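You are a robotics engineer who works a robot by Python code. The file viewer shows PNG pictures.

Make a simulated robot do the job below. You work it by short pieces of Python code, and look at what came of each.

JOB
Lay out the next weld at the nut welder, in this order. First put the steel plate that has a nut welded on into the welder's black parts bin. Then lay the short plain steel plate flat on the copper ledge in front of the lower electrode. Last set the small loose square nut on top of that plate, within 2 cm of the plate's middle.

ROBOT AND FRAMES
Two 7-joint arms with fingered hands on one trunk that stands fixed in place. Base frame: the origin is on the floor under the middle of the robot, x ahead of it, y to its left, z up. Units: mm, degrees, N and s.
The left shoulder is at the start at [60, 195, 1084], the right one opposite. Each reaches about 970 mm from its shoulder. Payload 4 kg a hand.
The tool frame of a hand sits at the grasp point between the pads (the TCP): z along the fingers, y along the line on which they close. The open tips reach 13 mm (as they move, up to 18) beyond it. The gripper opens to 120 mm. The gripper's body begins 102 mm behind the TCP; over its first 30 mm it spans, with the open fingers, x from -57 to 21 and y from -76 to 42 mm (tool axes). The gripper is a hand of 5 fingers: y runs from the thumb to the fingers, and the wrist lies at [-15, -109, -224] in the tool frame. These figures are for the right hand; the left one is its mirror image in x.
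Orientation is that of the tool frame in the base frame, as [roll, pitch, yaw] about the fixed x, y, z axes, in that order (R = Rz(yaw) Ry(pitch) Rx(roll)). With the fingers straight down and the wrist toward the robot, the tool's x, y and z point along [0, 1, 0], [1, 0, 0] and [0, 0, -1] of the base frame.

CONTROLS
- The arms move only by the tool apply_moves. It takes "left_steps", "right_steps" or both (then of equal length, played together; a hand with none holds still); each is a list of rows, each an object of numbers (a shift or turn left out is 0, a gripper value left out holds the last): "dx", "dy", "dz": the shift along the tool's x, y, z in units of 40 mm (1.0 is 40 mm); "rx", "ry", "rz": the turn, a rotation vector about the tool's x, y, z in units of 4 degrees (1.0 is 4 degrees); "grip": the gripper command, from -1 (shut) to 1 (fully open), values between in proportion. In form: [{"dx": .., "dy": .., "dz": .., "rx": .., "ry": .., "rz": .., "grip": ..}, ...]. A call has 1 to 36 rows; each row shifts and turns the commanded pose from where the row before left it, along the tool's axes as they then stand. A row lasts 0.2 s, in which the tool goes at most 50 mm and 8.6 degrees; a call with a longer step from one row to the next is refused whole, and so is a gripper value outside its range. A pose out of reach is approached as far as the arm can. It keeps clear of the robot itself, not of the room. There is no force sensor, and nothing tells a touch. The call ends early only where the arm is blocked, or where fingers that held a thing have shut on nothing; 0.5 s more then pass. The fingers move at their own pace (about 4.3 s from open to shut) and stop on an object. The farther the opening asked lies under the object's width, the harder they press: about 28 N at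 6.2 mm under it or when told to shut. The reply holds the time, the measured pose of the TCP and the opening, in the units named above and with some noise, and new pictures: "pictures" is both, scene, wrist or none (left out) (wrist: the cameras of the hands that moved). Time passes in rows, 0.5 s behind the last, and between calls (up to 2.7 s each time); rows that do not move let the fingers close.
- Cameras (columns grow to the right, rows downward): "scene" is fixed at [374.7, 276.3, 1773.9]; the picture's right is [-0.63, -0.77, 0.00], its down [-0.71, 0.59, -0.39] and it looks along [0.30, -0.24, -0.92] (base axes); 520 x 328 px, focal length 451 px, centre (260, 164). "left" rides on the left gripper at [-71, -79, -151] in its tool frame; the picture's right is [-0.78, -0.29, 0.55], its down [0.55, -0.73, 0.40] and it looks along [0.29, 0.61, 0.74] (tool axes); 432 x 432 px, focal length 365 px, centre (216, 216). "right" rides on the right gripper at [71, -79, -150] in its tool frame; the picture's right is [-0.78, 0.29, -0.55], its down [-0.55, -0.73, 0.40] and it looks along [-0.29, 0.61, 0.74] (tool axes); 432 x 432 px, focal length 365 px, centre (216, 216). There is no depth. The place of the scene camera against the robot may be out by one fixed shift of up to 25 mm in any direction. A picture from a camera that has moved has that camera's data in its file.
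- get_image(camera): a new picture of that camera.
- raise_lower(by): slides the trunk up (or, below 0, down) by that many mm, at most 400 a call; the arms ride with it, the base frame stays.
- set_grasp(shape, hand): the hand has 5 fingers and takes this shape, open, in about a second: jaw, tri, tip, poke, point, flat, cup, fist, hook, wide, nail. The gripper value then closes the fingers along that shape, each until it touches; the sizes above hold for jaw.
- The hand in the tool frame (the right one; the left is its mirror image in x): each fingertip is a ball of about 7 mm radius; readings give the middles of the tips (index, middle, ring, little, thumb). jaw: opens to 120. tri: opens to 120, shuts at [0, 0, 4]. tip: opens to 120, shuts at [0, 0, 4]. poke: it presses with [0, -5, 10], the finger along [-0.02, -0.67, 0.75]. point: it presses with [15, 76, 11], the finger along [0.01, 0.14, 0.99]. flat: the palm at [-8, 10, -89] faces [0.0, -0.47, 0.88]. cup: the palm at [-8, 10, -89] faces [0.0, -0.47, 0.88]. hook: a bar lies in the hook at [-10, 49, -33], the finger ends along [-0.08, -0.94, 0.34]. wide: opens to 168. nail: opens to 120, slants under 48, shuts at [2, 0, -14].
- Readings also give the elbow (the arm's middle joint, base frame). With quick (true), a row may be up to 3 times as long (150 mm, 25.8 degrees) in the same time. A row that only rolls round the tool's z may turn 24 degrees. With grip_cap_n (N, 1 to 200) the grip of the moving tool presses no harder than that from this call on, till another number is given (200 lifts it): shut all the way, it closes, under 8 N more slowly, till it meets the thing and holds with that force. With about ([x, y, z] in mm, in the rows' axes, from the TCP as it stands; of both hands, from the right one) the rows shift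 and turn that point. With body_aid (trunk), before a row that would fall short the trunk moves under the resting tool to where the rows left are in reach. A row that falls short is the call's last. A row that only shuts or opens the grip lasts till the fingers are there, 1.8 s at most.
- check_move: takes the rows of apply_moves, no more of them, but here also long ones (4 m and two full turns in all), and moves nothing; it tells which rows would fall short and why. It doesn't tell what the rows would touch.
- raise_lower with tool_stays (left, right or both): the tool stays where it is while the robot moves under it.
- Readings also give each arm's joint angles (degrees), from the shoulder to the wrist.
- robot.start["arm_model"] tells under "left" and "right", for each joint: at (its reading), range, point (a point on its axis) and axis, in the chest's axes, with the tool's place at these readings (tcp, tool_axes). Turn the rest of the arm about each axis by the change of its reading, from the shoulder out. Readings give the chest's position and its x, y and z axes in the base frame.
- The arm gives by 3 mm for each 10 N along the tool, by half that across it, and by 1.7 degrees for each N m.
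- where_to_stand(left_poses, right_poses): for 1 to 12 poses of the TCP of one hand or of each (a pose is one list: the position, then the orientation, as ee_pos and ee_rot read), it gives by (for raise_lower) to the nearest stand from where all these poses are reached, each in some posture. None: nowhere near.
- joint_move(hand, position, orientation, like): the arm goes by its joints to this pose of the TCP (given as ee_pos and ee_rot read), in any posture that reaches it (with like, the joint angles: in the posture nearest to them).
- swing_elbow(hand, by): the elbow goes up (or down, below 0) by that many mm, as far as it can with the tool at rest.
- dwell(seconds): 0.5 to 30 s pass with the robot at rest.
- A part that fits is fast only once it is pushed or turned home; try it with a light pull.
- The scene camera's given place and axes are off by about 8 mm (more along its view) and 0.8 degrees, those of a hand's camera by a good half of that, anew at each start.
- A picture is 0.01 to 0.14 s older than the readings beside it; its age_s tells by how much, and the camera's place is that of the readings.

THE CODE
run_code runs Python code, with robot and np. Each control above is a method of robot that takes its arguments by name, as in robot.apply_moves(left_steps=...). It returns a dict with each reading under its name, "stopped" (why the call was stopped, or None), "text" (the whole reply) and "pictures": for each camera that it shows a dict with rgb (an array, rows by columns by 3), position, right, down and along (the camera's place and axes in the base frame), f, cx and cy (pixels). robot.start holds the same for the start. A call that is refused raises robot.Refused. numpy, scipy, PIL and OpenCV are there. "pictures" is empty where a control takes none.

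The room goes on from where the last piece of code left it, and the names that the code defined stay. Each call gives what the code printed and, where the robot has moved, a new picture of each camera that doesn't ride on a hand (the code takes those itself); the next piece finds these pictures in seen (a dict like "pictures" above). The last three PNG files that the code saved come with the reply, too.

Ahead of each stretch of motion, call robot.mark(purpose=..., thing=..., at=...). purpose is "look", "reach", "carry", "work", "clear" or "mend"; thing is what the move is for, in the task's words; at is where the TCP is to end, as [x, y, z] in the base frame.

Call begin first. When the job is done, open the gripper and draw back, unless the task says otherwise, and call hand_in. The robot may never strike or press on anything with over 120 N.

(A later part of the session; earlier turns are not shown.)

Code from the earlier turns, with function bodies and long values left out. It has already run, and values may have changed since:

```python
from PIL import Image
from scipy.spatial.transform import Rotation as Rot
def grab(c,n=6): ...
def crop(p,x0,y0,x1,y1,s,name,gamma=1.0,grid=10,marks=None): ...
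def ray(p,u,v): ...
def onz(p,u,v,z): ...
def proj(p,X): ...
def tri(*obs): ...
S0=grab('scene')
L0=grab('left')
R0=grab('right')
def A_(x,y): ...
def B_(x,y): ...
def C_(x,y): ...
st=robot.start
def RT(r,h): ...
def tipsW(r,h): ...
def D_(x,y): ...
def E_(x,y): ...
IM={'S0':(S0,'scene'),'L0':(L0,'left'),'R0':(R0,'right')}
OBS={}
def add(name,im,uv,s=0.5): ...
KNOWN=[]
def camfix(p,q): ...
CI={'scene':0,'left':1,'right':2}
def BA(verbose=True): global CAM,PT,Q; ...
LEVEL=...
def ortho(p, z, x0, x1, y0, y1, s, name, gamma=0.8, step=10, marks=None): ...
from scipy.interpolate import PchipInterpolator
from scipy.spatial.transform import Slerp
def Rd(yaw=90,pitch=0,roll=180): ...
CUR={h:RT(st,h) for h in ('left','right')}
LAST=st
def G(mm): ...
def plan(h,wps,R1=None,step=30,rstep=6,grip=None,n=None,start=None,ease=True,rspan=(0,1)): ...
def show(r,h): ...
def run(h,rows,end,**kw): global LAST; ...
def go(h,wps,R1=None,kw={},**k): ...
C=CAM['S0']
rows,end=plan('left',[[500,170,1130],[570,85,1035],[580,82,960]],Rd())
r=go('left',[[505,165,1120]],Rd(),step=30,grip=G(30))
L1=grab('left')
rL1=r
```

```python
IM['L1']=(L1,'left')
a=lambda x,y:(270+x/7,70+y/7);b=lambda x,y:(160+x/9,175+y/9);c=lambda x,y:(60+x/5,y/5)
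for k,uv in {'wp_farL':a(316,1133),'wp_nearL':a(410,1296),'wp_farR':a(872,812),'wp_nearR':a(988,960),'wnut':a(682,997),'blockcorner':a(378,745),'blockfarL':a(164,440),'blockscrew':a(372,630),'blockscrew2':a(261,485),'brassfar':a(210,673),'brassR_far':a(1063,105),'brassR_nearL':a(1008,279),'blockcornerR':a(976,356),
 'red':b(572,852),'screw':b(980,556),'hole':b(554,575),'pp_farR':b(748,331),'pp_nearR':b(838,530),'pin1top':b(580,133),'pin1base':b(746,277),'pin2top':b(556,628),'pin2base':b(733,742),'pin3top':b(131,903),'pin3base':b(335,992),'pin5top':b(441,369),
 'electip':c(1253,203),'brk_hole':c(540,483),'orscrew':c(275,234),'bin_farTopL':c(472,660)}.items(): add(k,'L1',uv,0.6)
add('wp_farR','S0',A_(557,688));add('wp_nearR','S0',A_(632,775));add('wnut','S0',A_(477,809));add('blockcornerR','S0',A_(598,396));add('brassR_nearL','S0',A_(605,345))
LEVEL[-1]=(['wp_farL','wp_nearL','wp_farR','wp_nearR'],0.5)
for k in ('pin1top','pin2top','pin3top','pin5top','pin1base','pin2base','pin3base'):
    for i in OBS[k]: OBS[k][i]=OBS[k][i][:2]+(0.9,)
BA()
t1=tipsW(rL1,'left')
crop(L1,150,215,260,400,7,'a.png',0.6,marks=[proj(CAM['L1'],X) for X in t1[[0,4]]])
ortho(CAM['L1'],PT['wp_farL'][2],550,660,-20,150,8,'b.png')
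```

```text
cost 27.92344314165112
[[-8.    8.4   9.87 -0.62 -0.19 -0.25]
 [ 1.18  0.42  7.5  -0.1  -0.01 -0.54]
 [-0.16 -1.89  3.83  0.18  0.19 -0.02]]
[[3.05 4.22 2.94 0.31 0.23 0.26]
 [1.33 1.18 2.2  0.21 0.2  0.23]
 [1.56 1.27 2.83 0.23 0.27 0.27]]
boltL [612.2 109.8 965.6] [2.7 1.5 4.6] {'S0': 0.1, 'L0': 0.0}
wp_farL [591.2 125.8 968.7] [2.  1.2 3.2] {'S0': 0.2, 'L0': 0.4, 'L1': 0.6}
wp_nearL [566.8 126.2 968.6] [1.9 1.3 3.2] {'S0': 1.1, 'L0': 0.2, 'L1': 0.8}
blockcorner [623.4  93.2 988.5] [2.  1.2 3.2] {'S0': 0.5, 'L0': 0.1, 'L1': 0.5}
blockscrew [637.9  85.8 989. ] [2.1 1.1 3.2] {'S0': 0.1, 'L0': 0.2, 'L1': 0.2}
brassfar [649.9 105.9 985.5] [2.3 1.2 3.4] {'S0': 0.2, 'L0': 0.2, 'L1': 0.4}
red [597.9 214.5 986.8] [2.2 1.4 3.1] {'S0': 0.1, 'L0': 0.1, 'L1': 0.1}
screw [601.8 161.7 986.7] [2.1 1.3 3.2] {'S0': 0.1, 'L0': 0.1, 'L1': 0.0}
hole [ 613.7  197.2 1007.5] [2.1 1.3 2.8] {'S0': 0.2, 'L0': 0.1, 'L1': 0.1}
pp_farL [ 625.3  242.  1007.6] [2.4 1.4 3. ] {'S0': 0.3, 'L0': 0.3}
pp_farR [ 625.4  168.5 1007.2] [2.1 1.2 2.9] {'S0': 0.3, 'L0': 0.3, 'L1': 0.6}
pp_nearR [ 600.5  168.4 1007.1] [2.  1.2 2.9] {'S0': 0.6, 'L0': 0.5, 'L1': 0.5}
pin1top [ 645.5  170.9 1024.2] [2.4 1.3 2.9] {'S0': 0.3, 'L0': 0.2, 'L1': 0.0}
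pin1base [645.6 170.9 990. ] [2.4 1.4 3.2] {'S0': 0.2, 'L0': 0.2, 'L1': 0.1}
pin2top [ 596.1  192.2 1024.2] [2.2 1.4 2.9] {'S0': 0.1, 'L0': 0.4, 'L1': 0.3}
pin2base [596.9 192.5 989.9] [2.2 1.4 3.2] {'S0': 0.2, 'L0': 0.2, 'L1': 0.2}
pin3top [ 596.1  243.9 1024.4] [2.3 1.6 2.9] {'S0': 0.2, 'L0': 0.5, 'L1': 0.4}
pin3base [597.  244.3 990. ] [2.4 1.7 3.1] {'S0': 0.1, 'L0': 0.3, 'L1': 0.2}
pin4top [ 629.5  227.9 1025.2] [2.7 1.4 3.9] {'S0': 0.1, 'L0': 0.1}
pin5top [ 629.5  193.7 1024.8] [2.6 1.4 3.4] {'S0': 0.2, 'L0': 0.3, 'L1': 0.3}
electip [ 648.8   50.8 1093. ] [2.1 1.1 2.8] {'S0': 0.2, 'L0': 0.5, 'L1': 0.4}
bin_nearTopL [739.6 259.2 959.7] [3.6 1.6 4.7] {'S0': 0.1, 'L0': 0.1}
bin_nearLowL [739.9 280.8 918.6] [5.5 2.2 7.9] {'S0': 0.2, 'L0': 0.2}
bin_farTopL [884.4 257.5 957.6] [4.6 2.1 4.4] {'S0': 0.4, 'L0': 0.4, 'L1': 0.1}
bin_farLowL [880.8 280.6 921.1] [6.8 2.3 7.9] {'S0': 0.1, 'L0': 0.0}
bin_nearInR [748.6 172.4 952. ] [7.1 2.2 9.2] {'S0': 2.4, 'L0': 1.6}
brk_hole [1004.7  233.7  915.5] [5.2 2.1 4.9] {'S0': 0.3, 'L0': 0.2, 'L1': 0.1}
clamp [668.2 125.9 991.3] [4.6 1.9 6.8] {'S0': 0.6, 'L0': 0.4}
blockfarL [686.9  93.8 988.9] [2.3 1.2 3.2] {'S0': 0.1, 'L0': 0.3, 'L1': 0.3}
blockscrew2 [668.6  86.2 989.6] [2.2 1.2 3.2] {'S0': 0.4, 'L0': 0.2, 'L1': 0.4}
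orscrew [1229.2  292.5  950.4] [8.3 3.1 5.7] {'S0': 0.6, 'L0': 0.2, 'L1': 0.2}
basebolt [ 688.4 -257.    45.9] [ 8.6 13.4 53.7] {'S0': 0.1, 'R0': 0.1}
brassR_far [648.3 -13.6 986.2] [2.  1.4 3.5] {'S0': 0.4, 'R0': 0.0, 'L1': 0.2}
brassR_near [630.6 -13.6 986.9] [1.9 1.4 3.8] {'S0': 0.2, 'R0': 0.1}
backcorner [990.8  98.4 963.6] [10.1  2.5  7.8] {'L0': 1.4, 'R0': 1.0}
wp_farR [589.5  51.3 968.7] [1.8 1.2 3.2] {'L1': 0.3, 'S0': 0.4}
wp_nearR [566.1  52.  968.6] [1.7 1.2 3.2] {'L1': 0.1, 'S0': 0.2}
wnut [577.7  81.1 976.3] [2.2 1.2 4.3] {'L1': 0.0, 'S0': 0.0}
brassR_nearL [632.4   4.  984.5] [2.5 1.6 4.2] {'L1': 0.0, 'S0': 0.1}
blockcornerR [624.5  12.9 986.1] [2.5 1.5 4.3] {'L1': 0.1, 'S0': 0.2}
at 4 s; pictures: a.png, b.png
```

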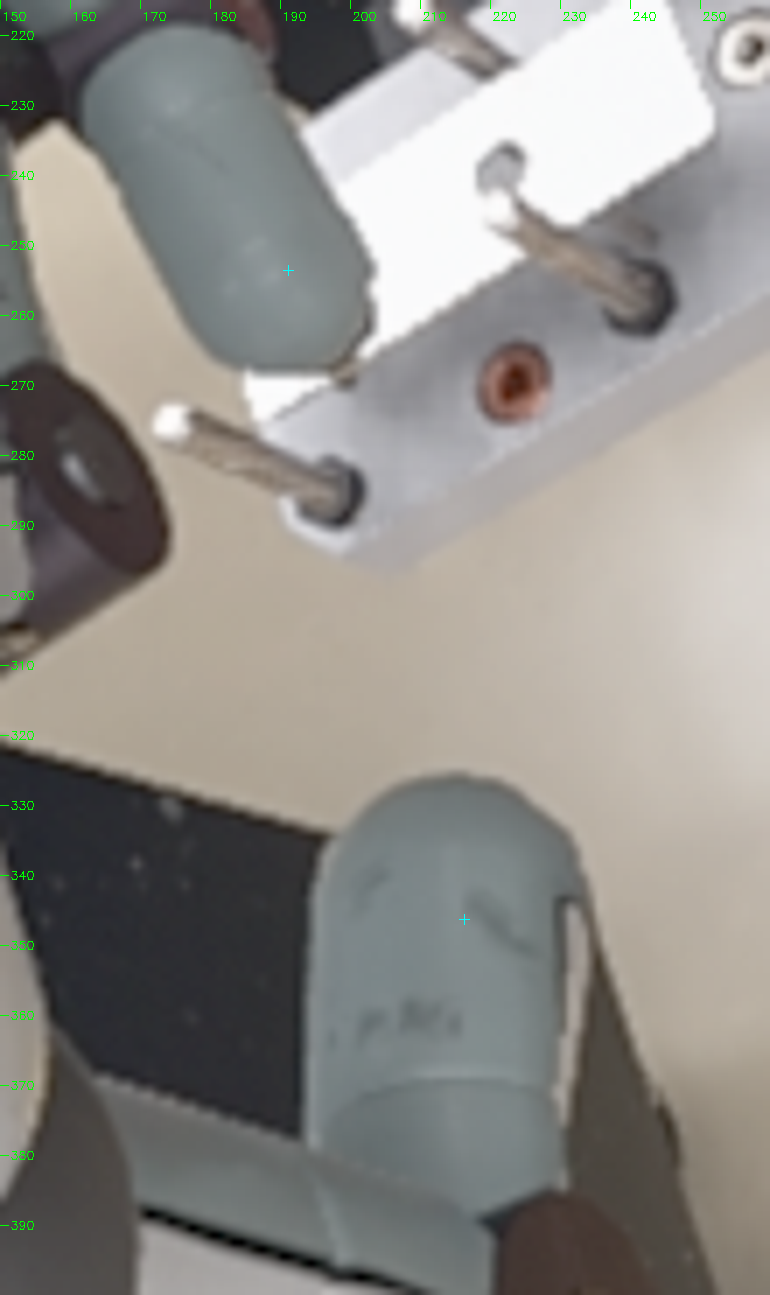

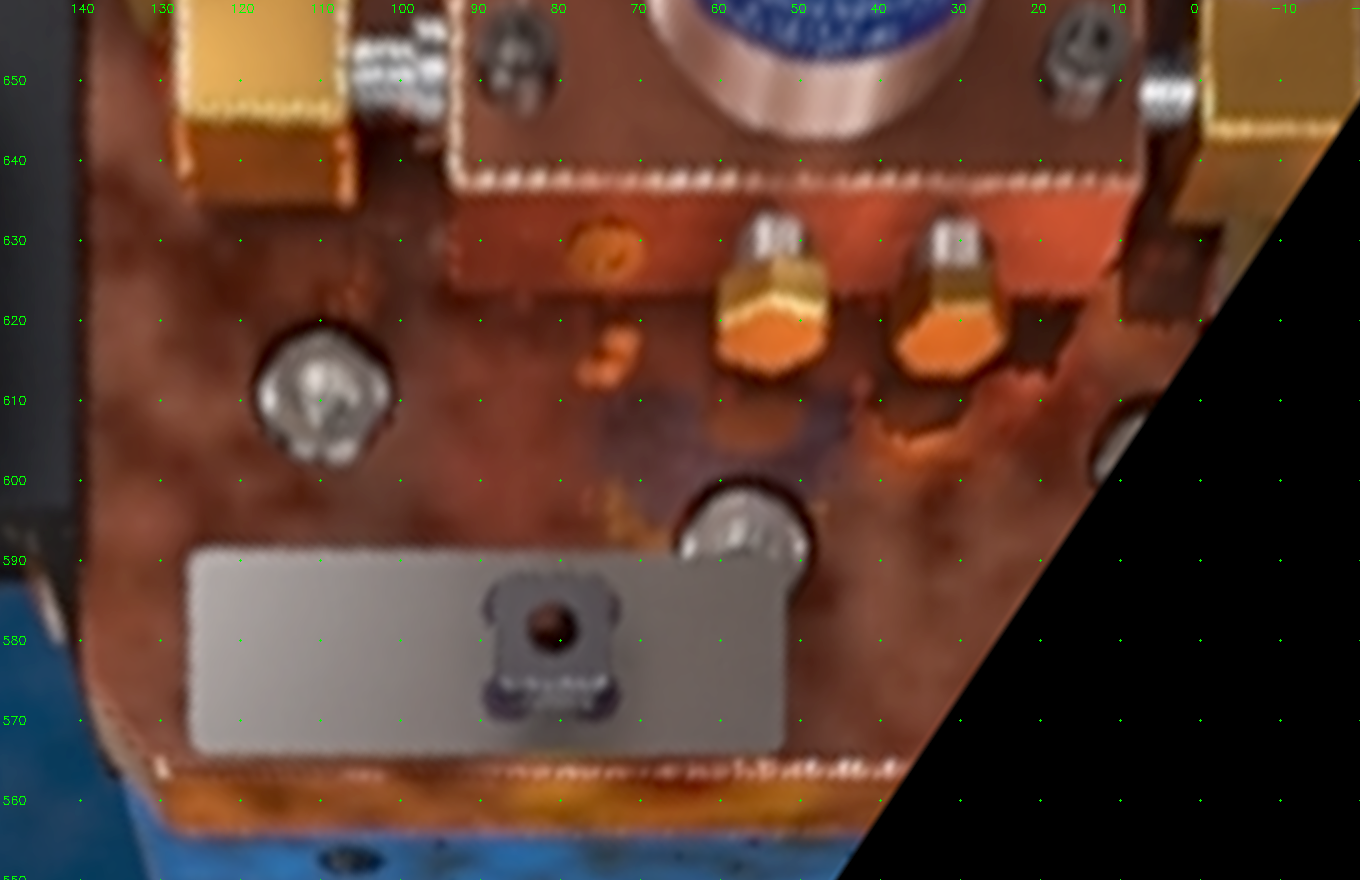

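```python
def Rl(yaw=90,leanY=0,leanX=0):
    return Rot.from_rotvec(np.radians([-leanY,leanX,0])).as_matrix()@Rd(yaw)
PIN=np.array([0,0,-14.])
def T(P,R): return np.array(P,float)-R@PIN
R1=Rl(90,10)
rows,end=plan('left',[T([555,100,1055],R1),T([577,82,1005],R1)],R1,step=28,grip=G(24))
print(robot.check_move(left_steps=rows)['text'])
r=run('left',rows,end)
L2=grab('left');rL2=r
Image.fromarray(L2['rgb']).resize((1296,1296),Image.BICUBIC).save('a.png')
print(L2['position'],tipsW(r,'left').round(1))
```

```text
every row is in reach
left fingertips at the last pose, as now bent (base frame): [[598.0, 81.0, 1006.0], [568.0, 98.0, 1046.0], [565.0, 114.0, 1053.0], [564.0, 128.0, 1058.0], [553.0, 82.0, 1006.0]]
t 5.9 stopped None
  ee_pos [573.5, 80.5, 994.0]
  ee_rot [179.9, 9.9, 90.0]
  opening 25.7
  fingertips [[-0.6, 19.1, -13.7], [7.6, -7.3, -55.9], [23.6, -10.0, -66.2], [37.1, -11.6, -72.8], [-1.3, -20.3, -15.3]]
  joint angles [25.6, 20.5, 44.0, 129.8, -95.4, 29.4, 94.7]
  elbow [205.3, 341.4, 1369.2]
  chest [3.3, 0.1, 1083.8] cmd [577.   79.6 991.2]
[ 495.3   36.6 1153.1] [[ 592.6   82.3 1007.6]
 [ 566.1   97.6 1047.7]
 [ 563.4  115.1 1055.1]
 [ 561.8  129.6 1059.3]
 [ 553.2   81.8 1009.3]]
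at 6 s; pictures: scene, a.png
```

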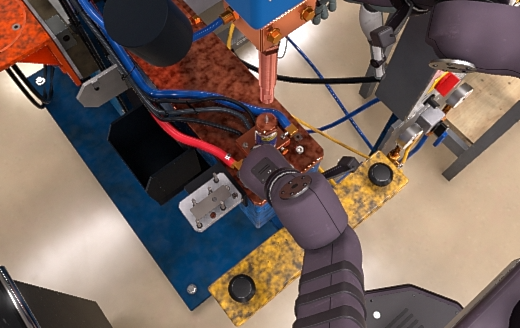

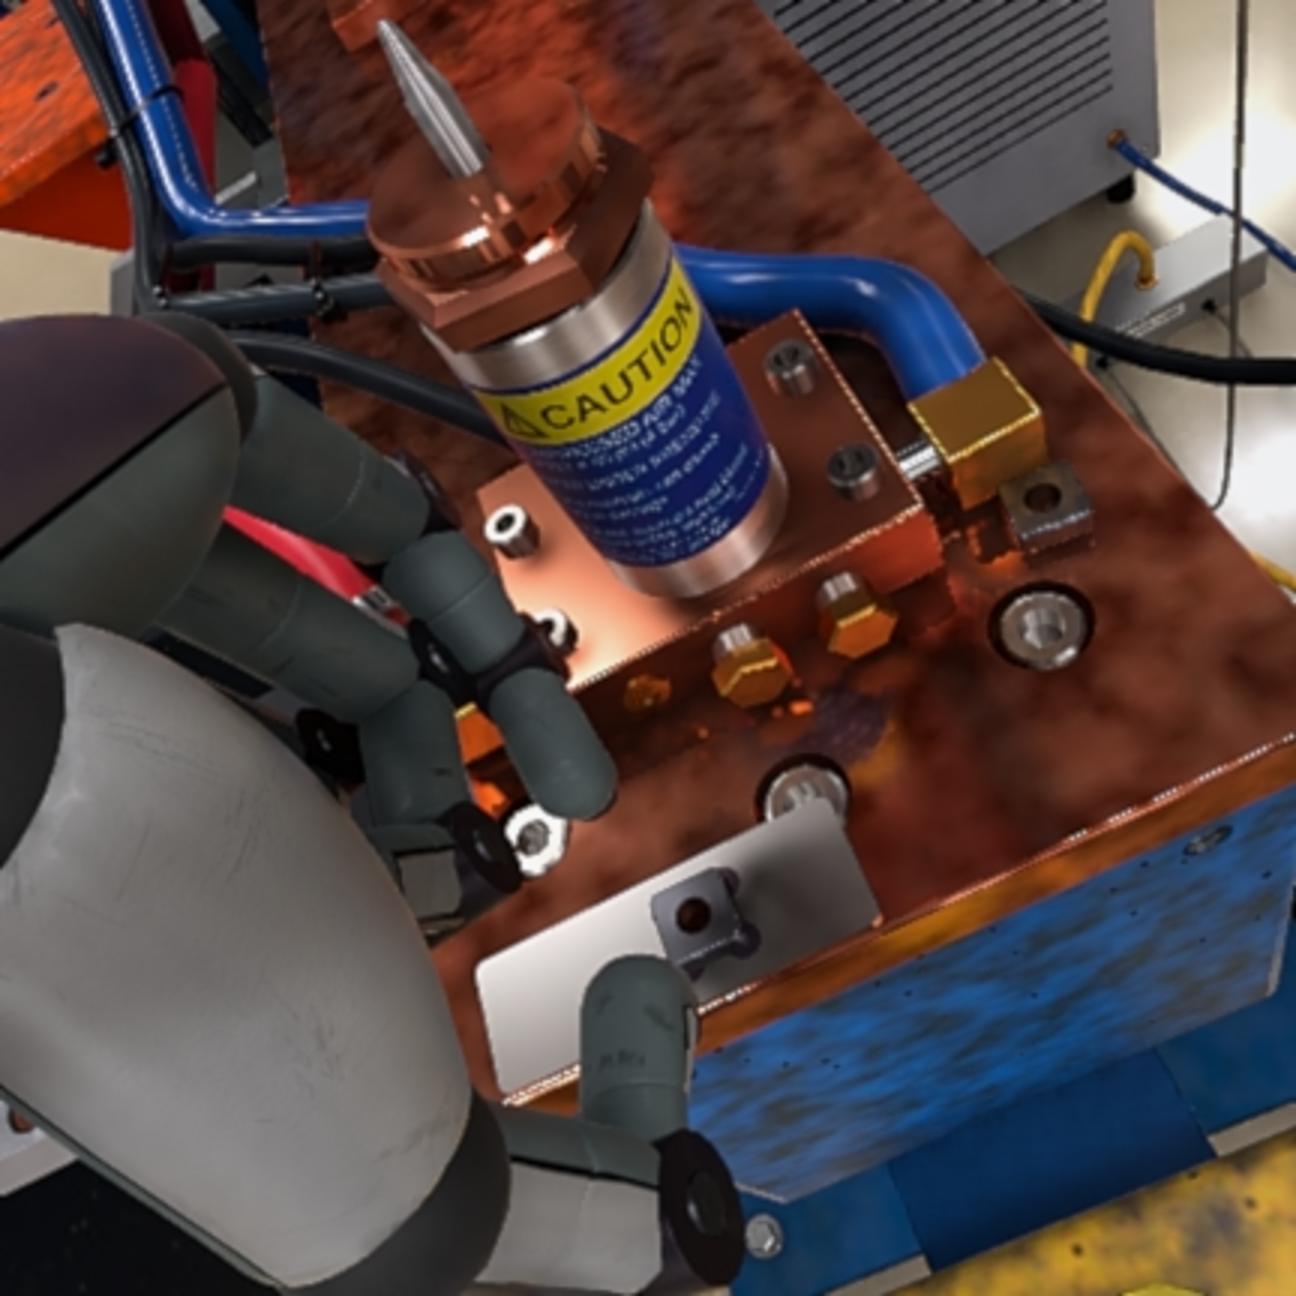

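```python
crop(L2,260,95,390,235,9,'a.png',0.65)
crop(L2,150,230,310,380,8,'b.png',0.75)
crop(L2,110,0,260,240,5,'c.png',0.75)
MOUNT={}
def mount(h,pairs):
    Rs=[];ts=[]
    for r,p in pairs:
        R,t=RT(r,h);B=np.array([p['right'],p['down'],p['along']]).T
        Rs.append(R.T@B);ts.append(R.T@(p['position']-t))
    print(np.round(ts,1),[np.degrees(Rot.from_matrix(Rs[0].T@x).as_rotvec()).round(2) for x in Rs])
    MOUNT[h]=(Rot.from_matrix(Rs).mean().as_matrix(),np.mean(ts,0))
mount('left',[(st,L0),(rL1,L1),(rL2,L2)]);mount('right',[(st,R0)])
for i in range(3): print(robot.get_image(camera='left')['pictures']['left']['position'])
```

```text
[[ -71.2  -80.2 -149.7]
 [ -71.6  -78.5 -149.5]
 [ -70.6  -77.9 -149.3]] [array([-0.,  0.,  0.]), array([-0.01,  0.03, -0.05]), array([-0.18,  0.06,  0.03])]
[[  69.   -78.4 -150.1]] [array([-0.,  0., -0.])]
[ 495.3   36.6 1153.1]
[ 495.3   36.6 1153.1]
[ 495.3   36.6 1153.1]
at 6 s; pictures: a.png, b.png, c.png
```

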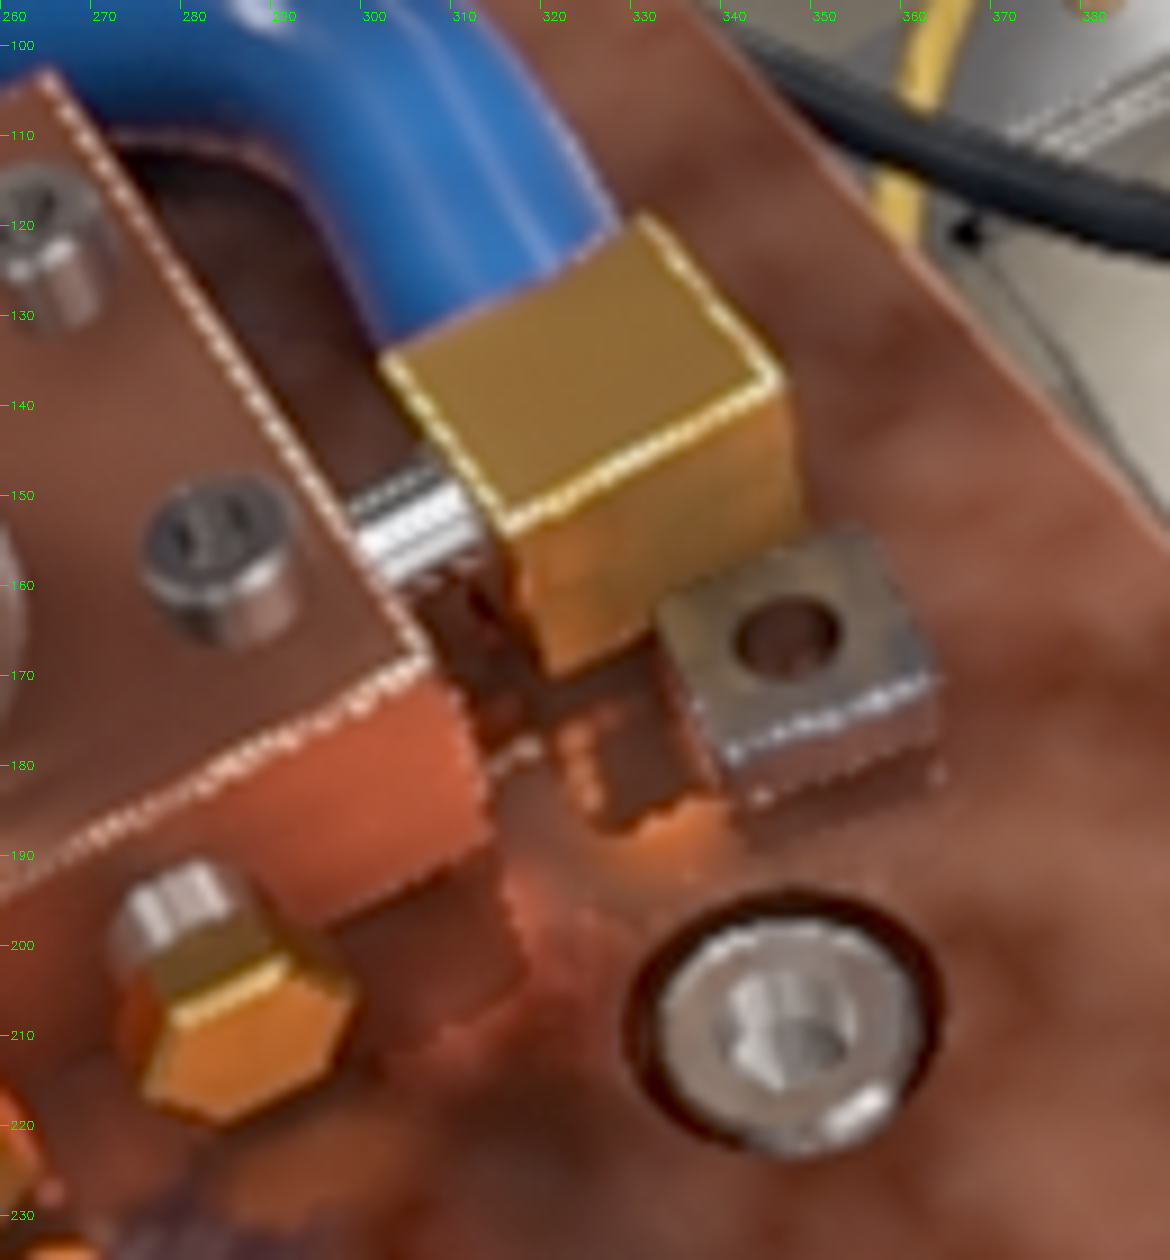

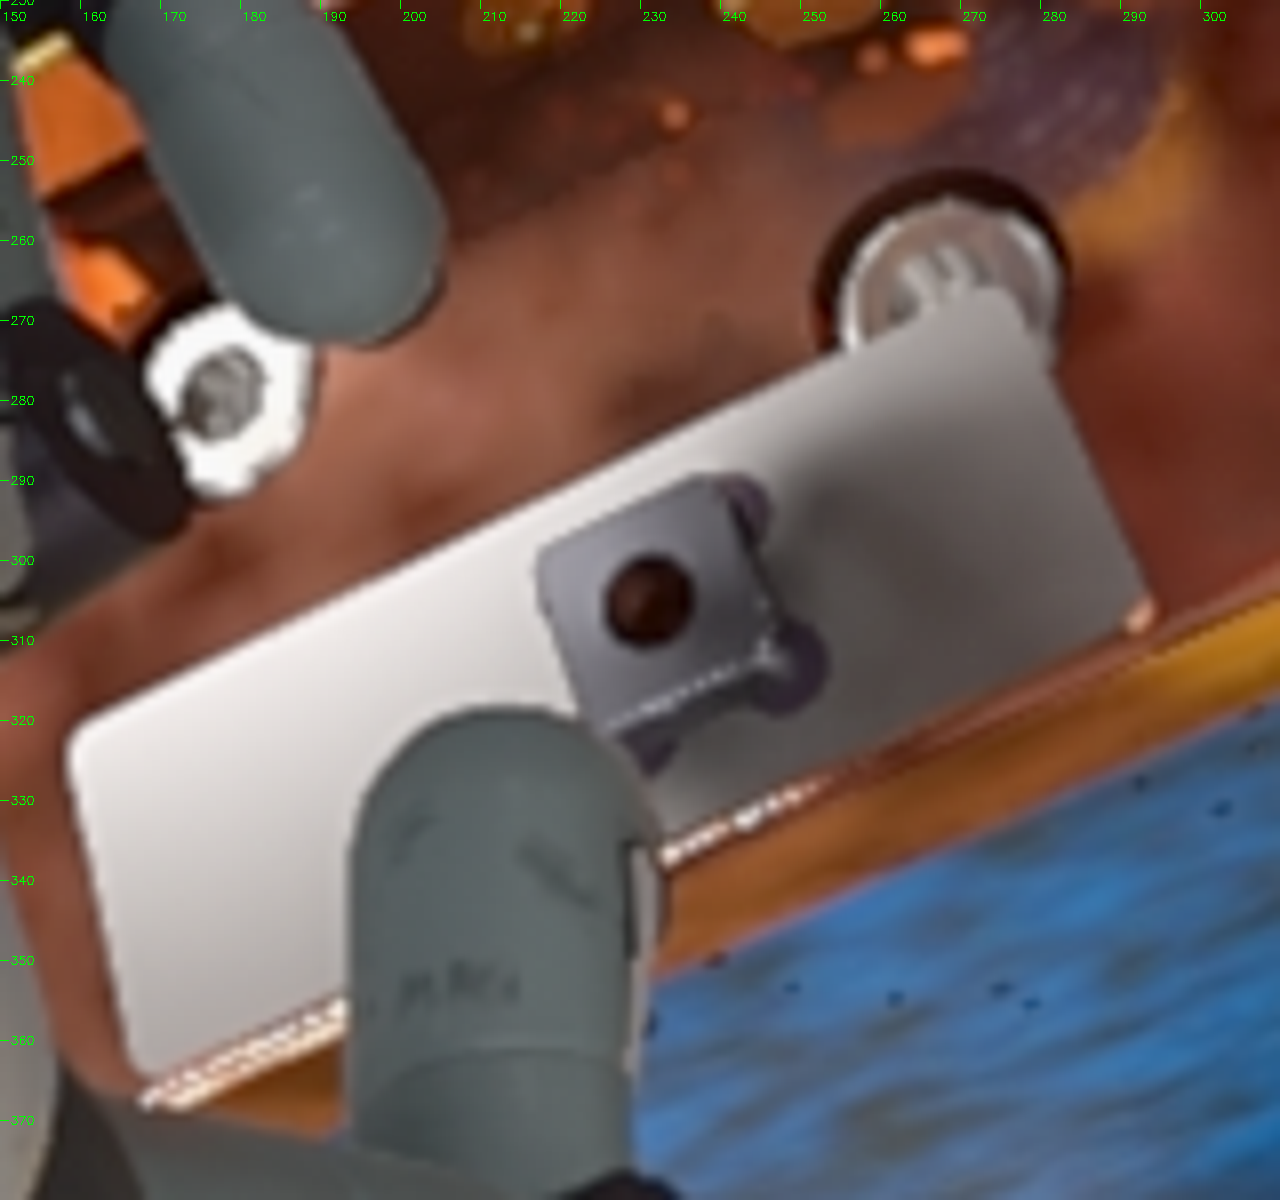

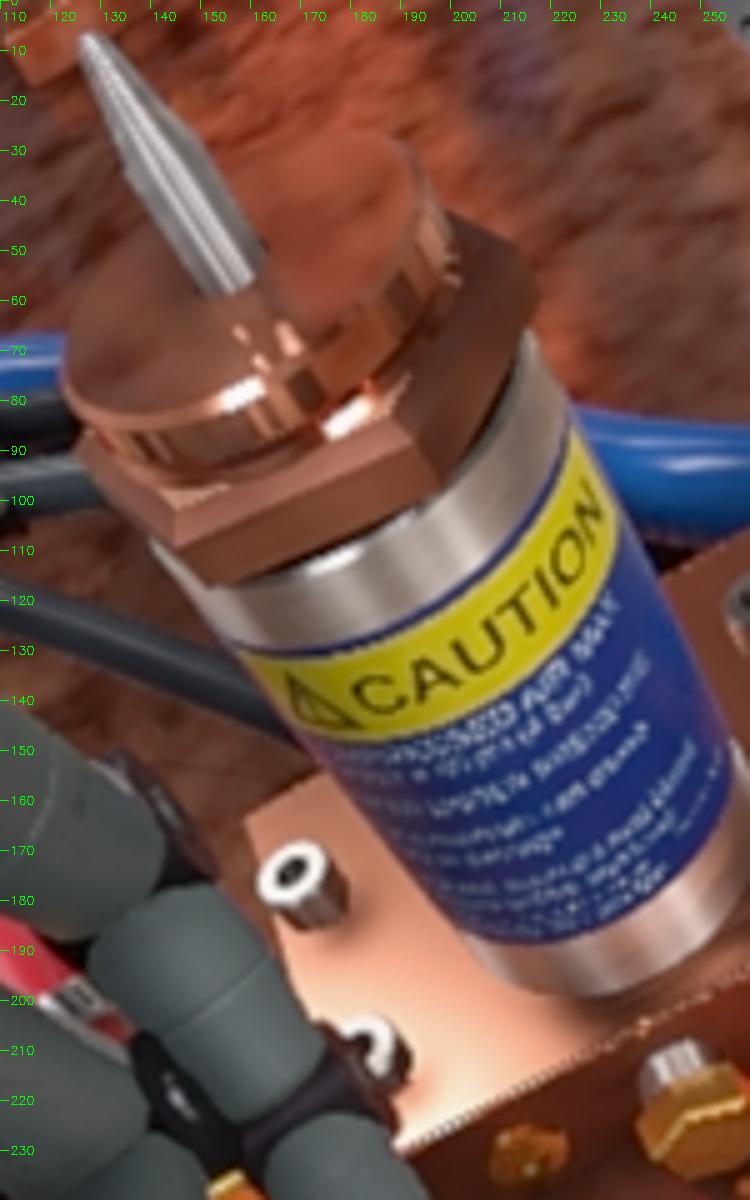

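```python
IM['L2']=(L2,'left')
a=lambda x,y:(260+x/9,95+y/9);b=lambda x,y:(150+x/8,230+y/8);c=lambda x,y:(110+x/5,y/5)
for k,uv in {'wp_farL':b(62,727),'wp_nearL':b(132,1090),'wp_farR':b(1002,276),'wp_nearR':b(1160,618),'wnut':b(650,601),'boltL':b(224,393),
 'brassR_far':a(643,208),'brassR_near':a(782,380),'brassR_nearL':a(505,533),'brassR_farL':a(379,355),'blockcornerR':a(432,664),'blockfarR':a(50,70),'nut':a(787,637),'boltR':a(789,1027),
 'electip':c(86,35),'blockfarL':c(243,820)}.items(): add(k,'L2',uv,0.6)
add('nut','S0',A_(681,367));add('boltR','S0',A_(698,497))
add('blockfarR','L1',(270+688/7,70+72/7));add('brassR_farL','L1',(270+919/7,70+204/7));add('brassR_farL','R0',(1.5,281))
t2=tipsW(rL2,'left')
KNOWN+= [('L1',t1[0],(189.5,254.5),3),('L1',t1[4],(213,345),3),('L2',t2[0],(192,259.5),3),('L2',t2[4],(212.7,337.5),3)]
LEVEL+=[(['brassR_far','brassR_near','brassR_nearL','brassR_farL'],0.5),(['blockcorner','blockcornerR','blockfarL','blockfarR'],0.5)]
LEVEL[4]=(['blockscrew','blockscrew2'],1)
BA()
print([proj(CAM['L2'],X).round(1) for X in t2[[0,4]]])
ortho(CAM['L2'],PT['nut'][2],585,665,-40,65,10,'a.png',0.6)
ortho(CAM['L2'],PT['wnut'][2],550,620,40,130,10,'b.png',0.6)
```

```text
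cost 37.93563255924088
[[-7.76  8.76 10.45 -0.58 -0.18 -0.32]
 [ 2.15  0.35  7.69 -0.12 -0.02 -0.62]
 [-0.07 -1.84  4.59  0.17  0.23 -0.04]]
[[2.88 3.72 2.18 0.27 0.21 0.23]
 [0.73 0.87 1.66 0.18 0.14 0.18]
 [1.57 1.21 2.49 0.22 0.27 0.25]]
boltL [613.  109.  964.4] [1.4 0.9 2.1] {'S0': 0.2, 'L0': 0.2, 'L2': 0.2}
wp_farL [591.1 125.2 969.2] [1.3 0.9 1.9] {'S0': 0.2, 'L0': 0.8, 'L1': 0.1, 'L2': 0.5}
wp_nearL [565.8 125.5 969.1] [1.2 0.9 1.9] {'S0': 1.5, 'L0': 0.4, 'L1': 0.3, 'L2': 0.5}
blockcorner [624.7  92.3 986. ] [1.4 0.8 2. ] {'S0': 0.3, 'L0': 0.1, 'L1': 0.4}
blockscrew [637.4  85.3 989.4] [1.7 0.8 2.5] {'S0': 0.1, 'L0': 0.4, 'L1': 0.3}
brassfar [650.1 105.3 984.7] [1.8 0.8 2.5] {'S0': 0.2, 'L0': 0.2, 'L1': 0.4}
red [597.9 213.9 986. ] [1.7 1.  2.5] {'S0': 0.1, 'L0': 0.1, 'L1': 0.1}
screw [602.  161.1 985.9] [1.7 0.9 2.6] {'S0': 0.1, 'L0': 0.1, 'L1': 0.0}
hole [ 613.7  196.6 1006.7] [1.6 1.  2.2] {'S0': 0.2, 'L0': 0.1, 'L1': 0.1}
pp_farL [ 625.3  241.4 1006.9] [1.9 1.1 2.3] {'S0': 0.3, 'L0': 0.3}
pp_farR [ 625.5  167.9 1006.5] [1.6 0.9 2.2] {'S0': 0.3, 'L0': 0.3, 'L1': 0.6}
pp_nearR [ 600.6  167.8 1006.3] [1.5 0.9 2.2] {'S0': 0.6, 'L0': 0.5, 'L1': 0.5}
pin1top [ 645.7  170.3 1023.5] [2.  1.  2.3] {'S0': 0.3, 'L0': 0.2, 'L1': 0.0}
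pin1base [645.7 170.4 989.2] [2.  1.  2.6] {'S0': 0.2, 'L0': 0.2, 'L1': 0.1}
pin2top [ 596.2  191.6 1023.4] [1.7 1.1 2.3] {'S0': 0.1, 'L0': 0.4, 'L1': 0.3}
pin2base [596.9 191.9 989.1] [1.8 1.1 2.6] {'S0': 0.2, 'L0': 0.2, 'L1': 0.2}
pin3top [ 596.   243.3 1023.7] [1.8 1.2 2.3] {'S0': 0.2, 'L0': 0.5, 'L1': 0.4}
pin3base [597.  243.6 989.2] [1.9 1.3 2.5] {'S0': 0.1, 'L0': 0.3, 'L1': 0.2}
pin4top [ 629.5  227.4 1024.4] [2.4 1.  3.4] {'S0': 0.1, 'L0': 0.1}
pin5top [ 629.6  193.2 1024.1] [2.2 1.1 2.9] {'S0': 0.2, 'L0': 0.3, 'L1': 0.3}
electip [ 649.4   50.2 1091.8] [1.3 0.7 1.6] {'S0': 0.1, 'L0': 0.5, 'L1': 0.7, 'L2': 0.3}
bin_nearTopL [739.6 258.8 959. ] [3.2 1.2 4.1] {'S0': 0.2, 'L0': 0.1}
bin_nearLowL [739.9 280.3 917.9] [5.2 1.8 7.6] {'S0': 0.2, 'L0': 0.1}
bin_farTopL [884.3 257.2 957.1] [4.1 1.7 3.6] {'S0': 0.4, 'L0': 0.4, 'L1': 0.1}
bin_farLowL [880.8 280.2 920.4] [6.5 2.  7.4] {'S0': 0.0, 'L0': 0.0}
bin_nearInR [748.8 171.9 951.2] [6.9 1.9 8.9] {'S0': 2.4, 'L0': 1.6}
brk_hole [1004.6  233.5  915. ] [4.4 1.6 4. ] {'S0': 0.2, 'L0': 0.2, 'L1': 0.1}
clamp [668.4 125.4 990.6] [4.3 1.7 6.4] {'S0': 0.6, 'L0': 0.4}
blockfarL [688.6  92.9 986.1] [1.6 0.8 2. ] {'S0': 0.5, 'L0': 0.4, 'L1': 0.2, 'L2': 0.1}
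blockscrew2 [668.   85.8 990. ] [1.8 0.8 2.5] {'S0': 0.3, 'L0': 0.1, 'L1': 0.2}
orscrew [1228.8  292.6  950.1] [7.3 2.7 4.6] {'S0': 0.7, 'L0': 0.2, 'L1': 0.2}
basebolt [ 688.9 -258.2   46.4] [ 7.9 12.2 48.3] {'S0': 0.1, 'R0': 0.1}
brassR_far [648.8 -14.3 985.8] [1.5 0.8 2.2] {'S0': 0.3, 'R0': 0.1, 'L1': 0.4, 'L2': 0.2}
brassR_near [631.2 -14.2 985.8] [1.4 0.8 2.2] {'S0': 0.3, 'R0': 0.1, 'L2': 0.1}
backcorner [992.5  98.  962.1] [9.7 2.3 7.3] {'L0': 1.4, 'R0': 1.0}
wp_farR [590.   51.  969.3] [1.2 0.8 2. ] {'L1': 1.1, 'S0': 0.7, 'L2': 0.9}
wp_nearR [565.3  51.3 969.1] [1.1 0.8 2. ] {'L1': 0.5, 'S0': 0.7, 'L2': 0.6}
wnut [578.3  80.2 974.3] [1.3 0.8 2.3] {'L1': 0.3, 'S0': 0.1, 'L2': 0.2}
brassR_nearL [631.2   4.  985.7] [1.4 0.8 2.2] {'L1': 0.2, 'S0': 0.5, 'L2': 0.4}
blockcornerR [624.4  12.1 986. ] [1.3 0.7 2. ] {'L1': 0.3, 'S0': 0.1, 'L2': 0.2}
brassR_farL [648.5   4.3 985.8] [1.5 0.8 2.2] {'L2': 0.4, 'L1': 0.4, 'R0': 0.0}
blockfarR [688.5  11.6 986. ] [1.7 0.8 2.1] {'L2': 0.2, 'L1': 0.2}
nut [623.2  -8.6 973.4] [2.1 1.1 3.3] {'L2': 0.1, 'S0': 0.2}
boltR [603.    3.3 965.7] [2.1 1.  3.7] {'L2': 0.1, 'S0': 0.2}
[array([191.9, 258.6]), array([214.8, 336.3])]
at 6 s; pictures: a.png, b.png
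```

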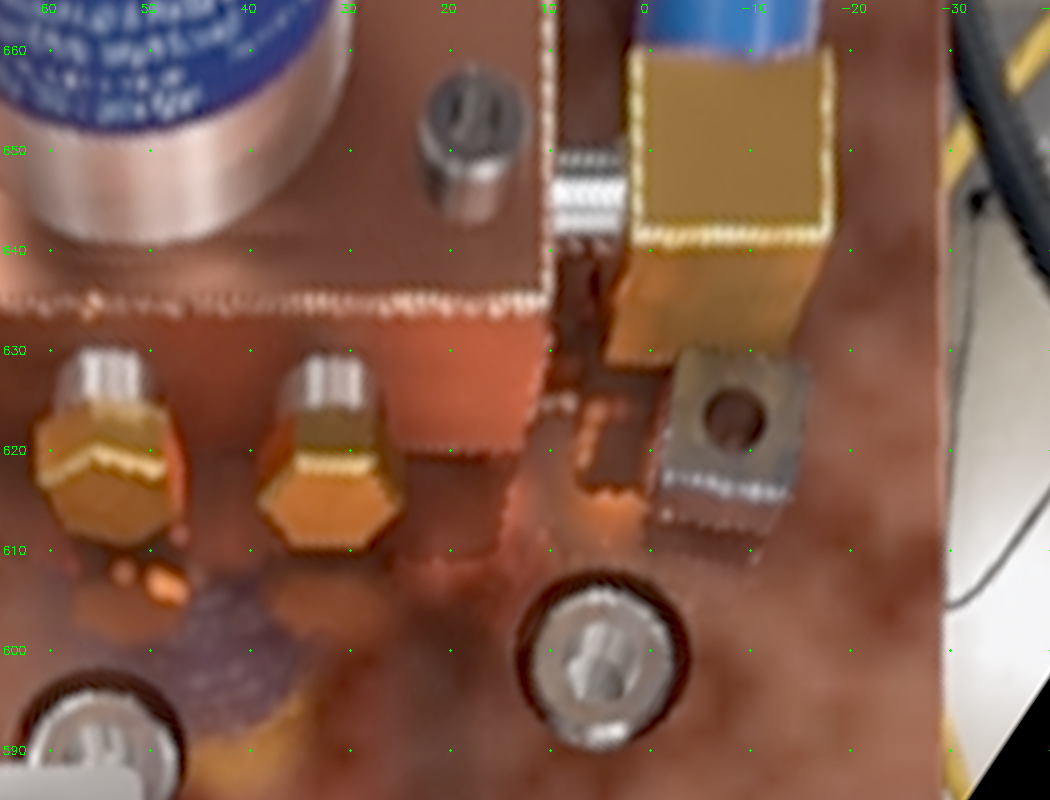

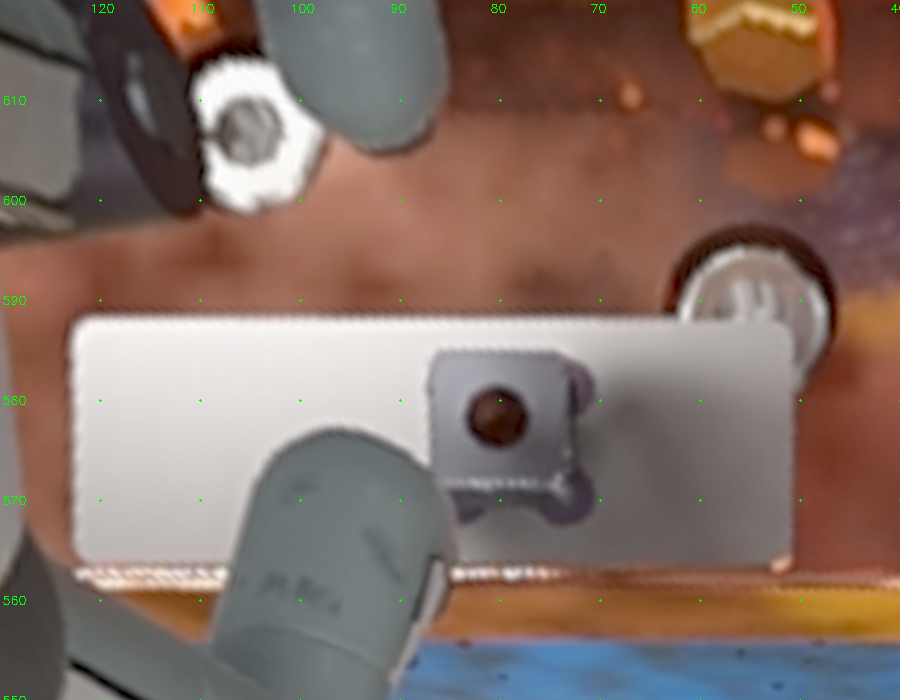

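```python
def campose(h,p):
    B=np.array([p['right'],p['down'],p['along']]).T;Rm,tm=MOUNT[h]
    R=Rot.from_matrix(B@Rm.T).as_matrix();return R,np.array(p['position'])-R@tm
def look(h,n=4):
    p=grab(h,n);R,t=campose(h,p);print('cam-derived TCP',t.round(1),'pinch',(t+R@PIN).round(1),'cmd pinch',(CUR[h][1]+CUR[h][0]@PIN).round(1))
    CUR[h]=(CUR[h][0],t)
    return p,camfix(p,Q[CI[h]])
_=look('left')
r=go('left',[T([578.8,81.5,992],R1),T([578.8,81.3,975.3],R1)],R1,step=9,grip=G(24))
L3,C3=look('left');rL3=r
crop(L3,130,220,310,400,7,'a.png',0.7,marks=[proj(C3,PT['wnut'])]+[proj(C3,X) for X in tipsW(r,'left')[[0,4]]])
print(tipsW(r,'left').round(1))
```

```text
cam-derived TCP [574.1  81.1 993.6] pinch [ 574.1   83.5 1007.4] cmd pinch [ 577.   82. 1005.]
t 7.5 stopped None
  ee_pos [579.3, 76.5, 966.2]
  ee_rot [178.5, 9.9, 89.7]
  opening 23.2
  fingertips [[-1.1, 16.2, -13.7], [7.6, -7.3, -55.9], [23.6, -10.0, -66.2], [37.1, -11.6, -72.8], [-1.3, -20.3, -15.3]]
  joint angles [26.1, 25.1, 41.9, 130.2, -108.2, 30.2, 103.7]
  elbow [225.2, 352.0, 1354.9]
  chest [-0.1, 0.7, 1082.4] cmd [578.8  78.9 961.5]
cam-derived TCP [580.9  77.  966.2] pinch [580.6  79.4 980. ] cmd pinch [578.8  81.3 975.3]
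[[ 595.1   77.8  980.3]
 [ 570.6   93.6 1019.8]
 [ 567.8  111.1 1027.1]
 [ 566.1  125.6 1031.2]
 [ 558.6   77.9  981. ]]
at 7 s; pictures: scene, a.png
```

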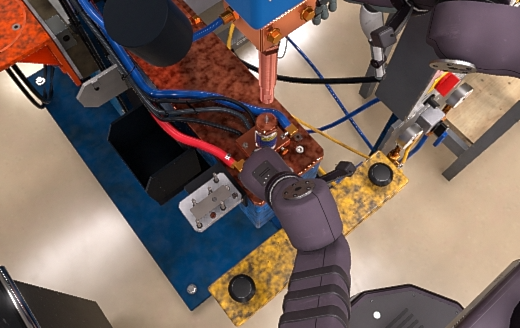

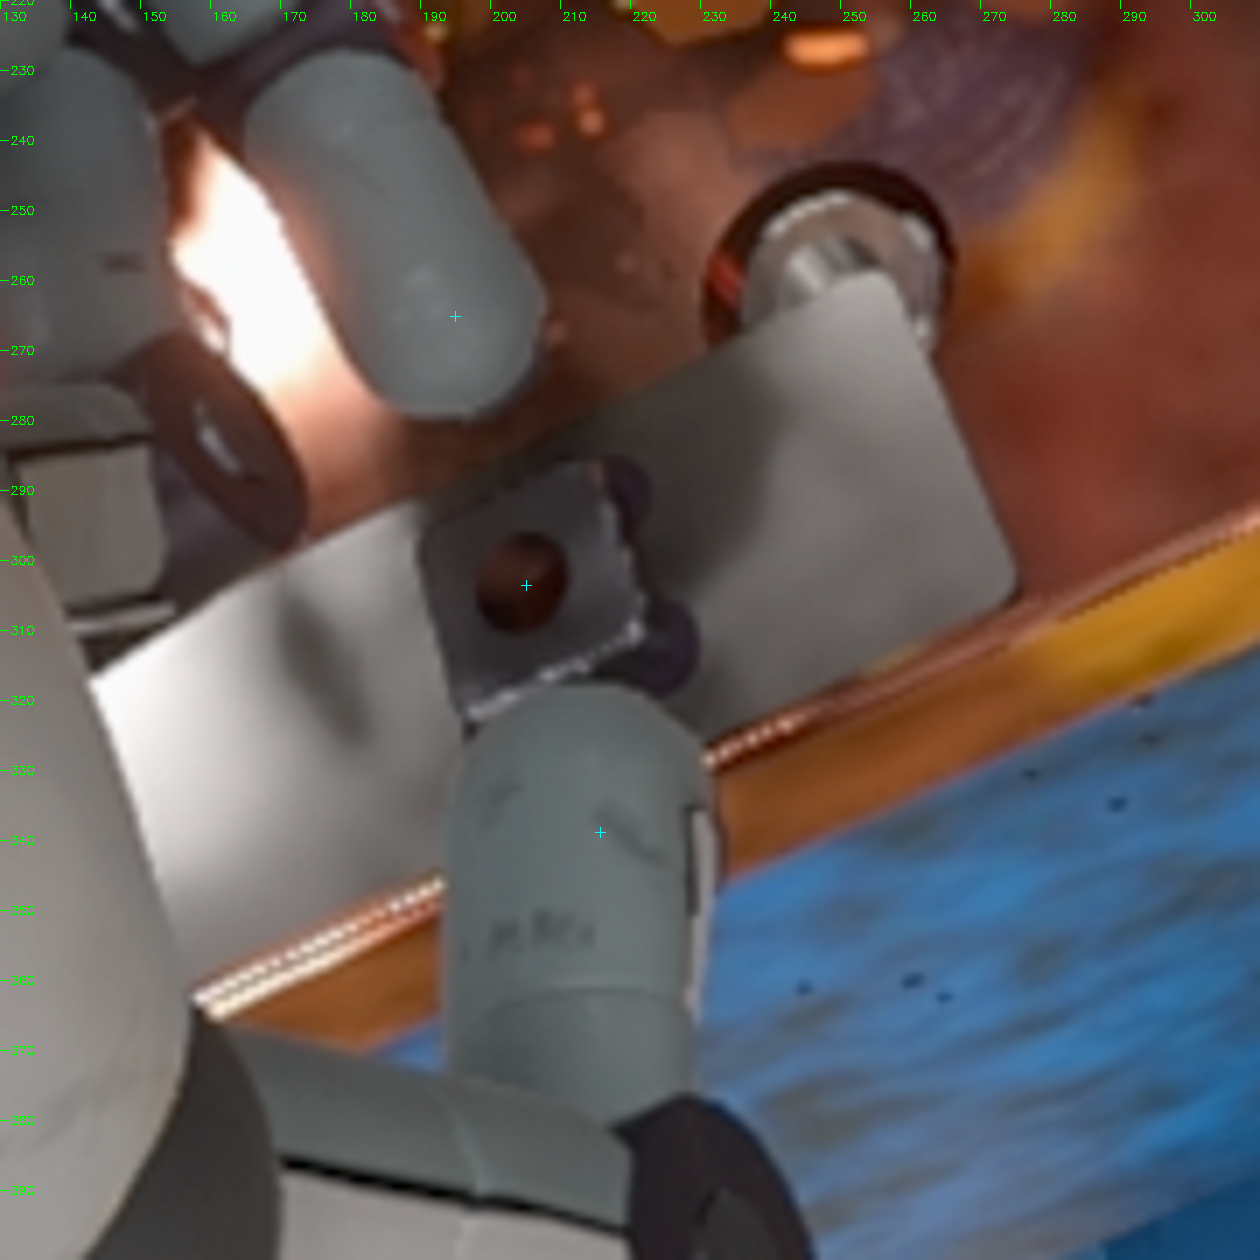

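```python
edge=[PT['blockcorner']+(PT['blockcornerR']-PT['blockcorner'])*s for s in np.linspace(0,1,9)]
crop(L3,90,120,290,320,6,'a.png',0.55,marks=[proj(C3,X) for X in edge])
t3=tipsW(rL3,'left')
mk=[]
for zl in (967,973):
    X=t3[0].copy();X[2]=2*zl-X[2];mk.append(proj(C3,X))
crop(L3,165,240,235,310,16,'b.png',0.45,marks=mk)
print(rL3['chest axes'],rL2['chest axes'])
Image.fromarray(L3['rgb']).resize((1296,1296),Image.BICUBIC).save('c.png')
```

```text
[[1.0, 0.0001, -0.0004], [-0.0001, 1.0, -0.0003], [0.0004, 0.0003, 1.0]] [[1.0, 0.0, -0.0018], [0.0, 1.0, -0.0003], [0.0018, 0.0003, 1.0]]
at 7 s; pictures: a.png, b.png, c.png
```

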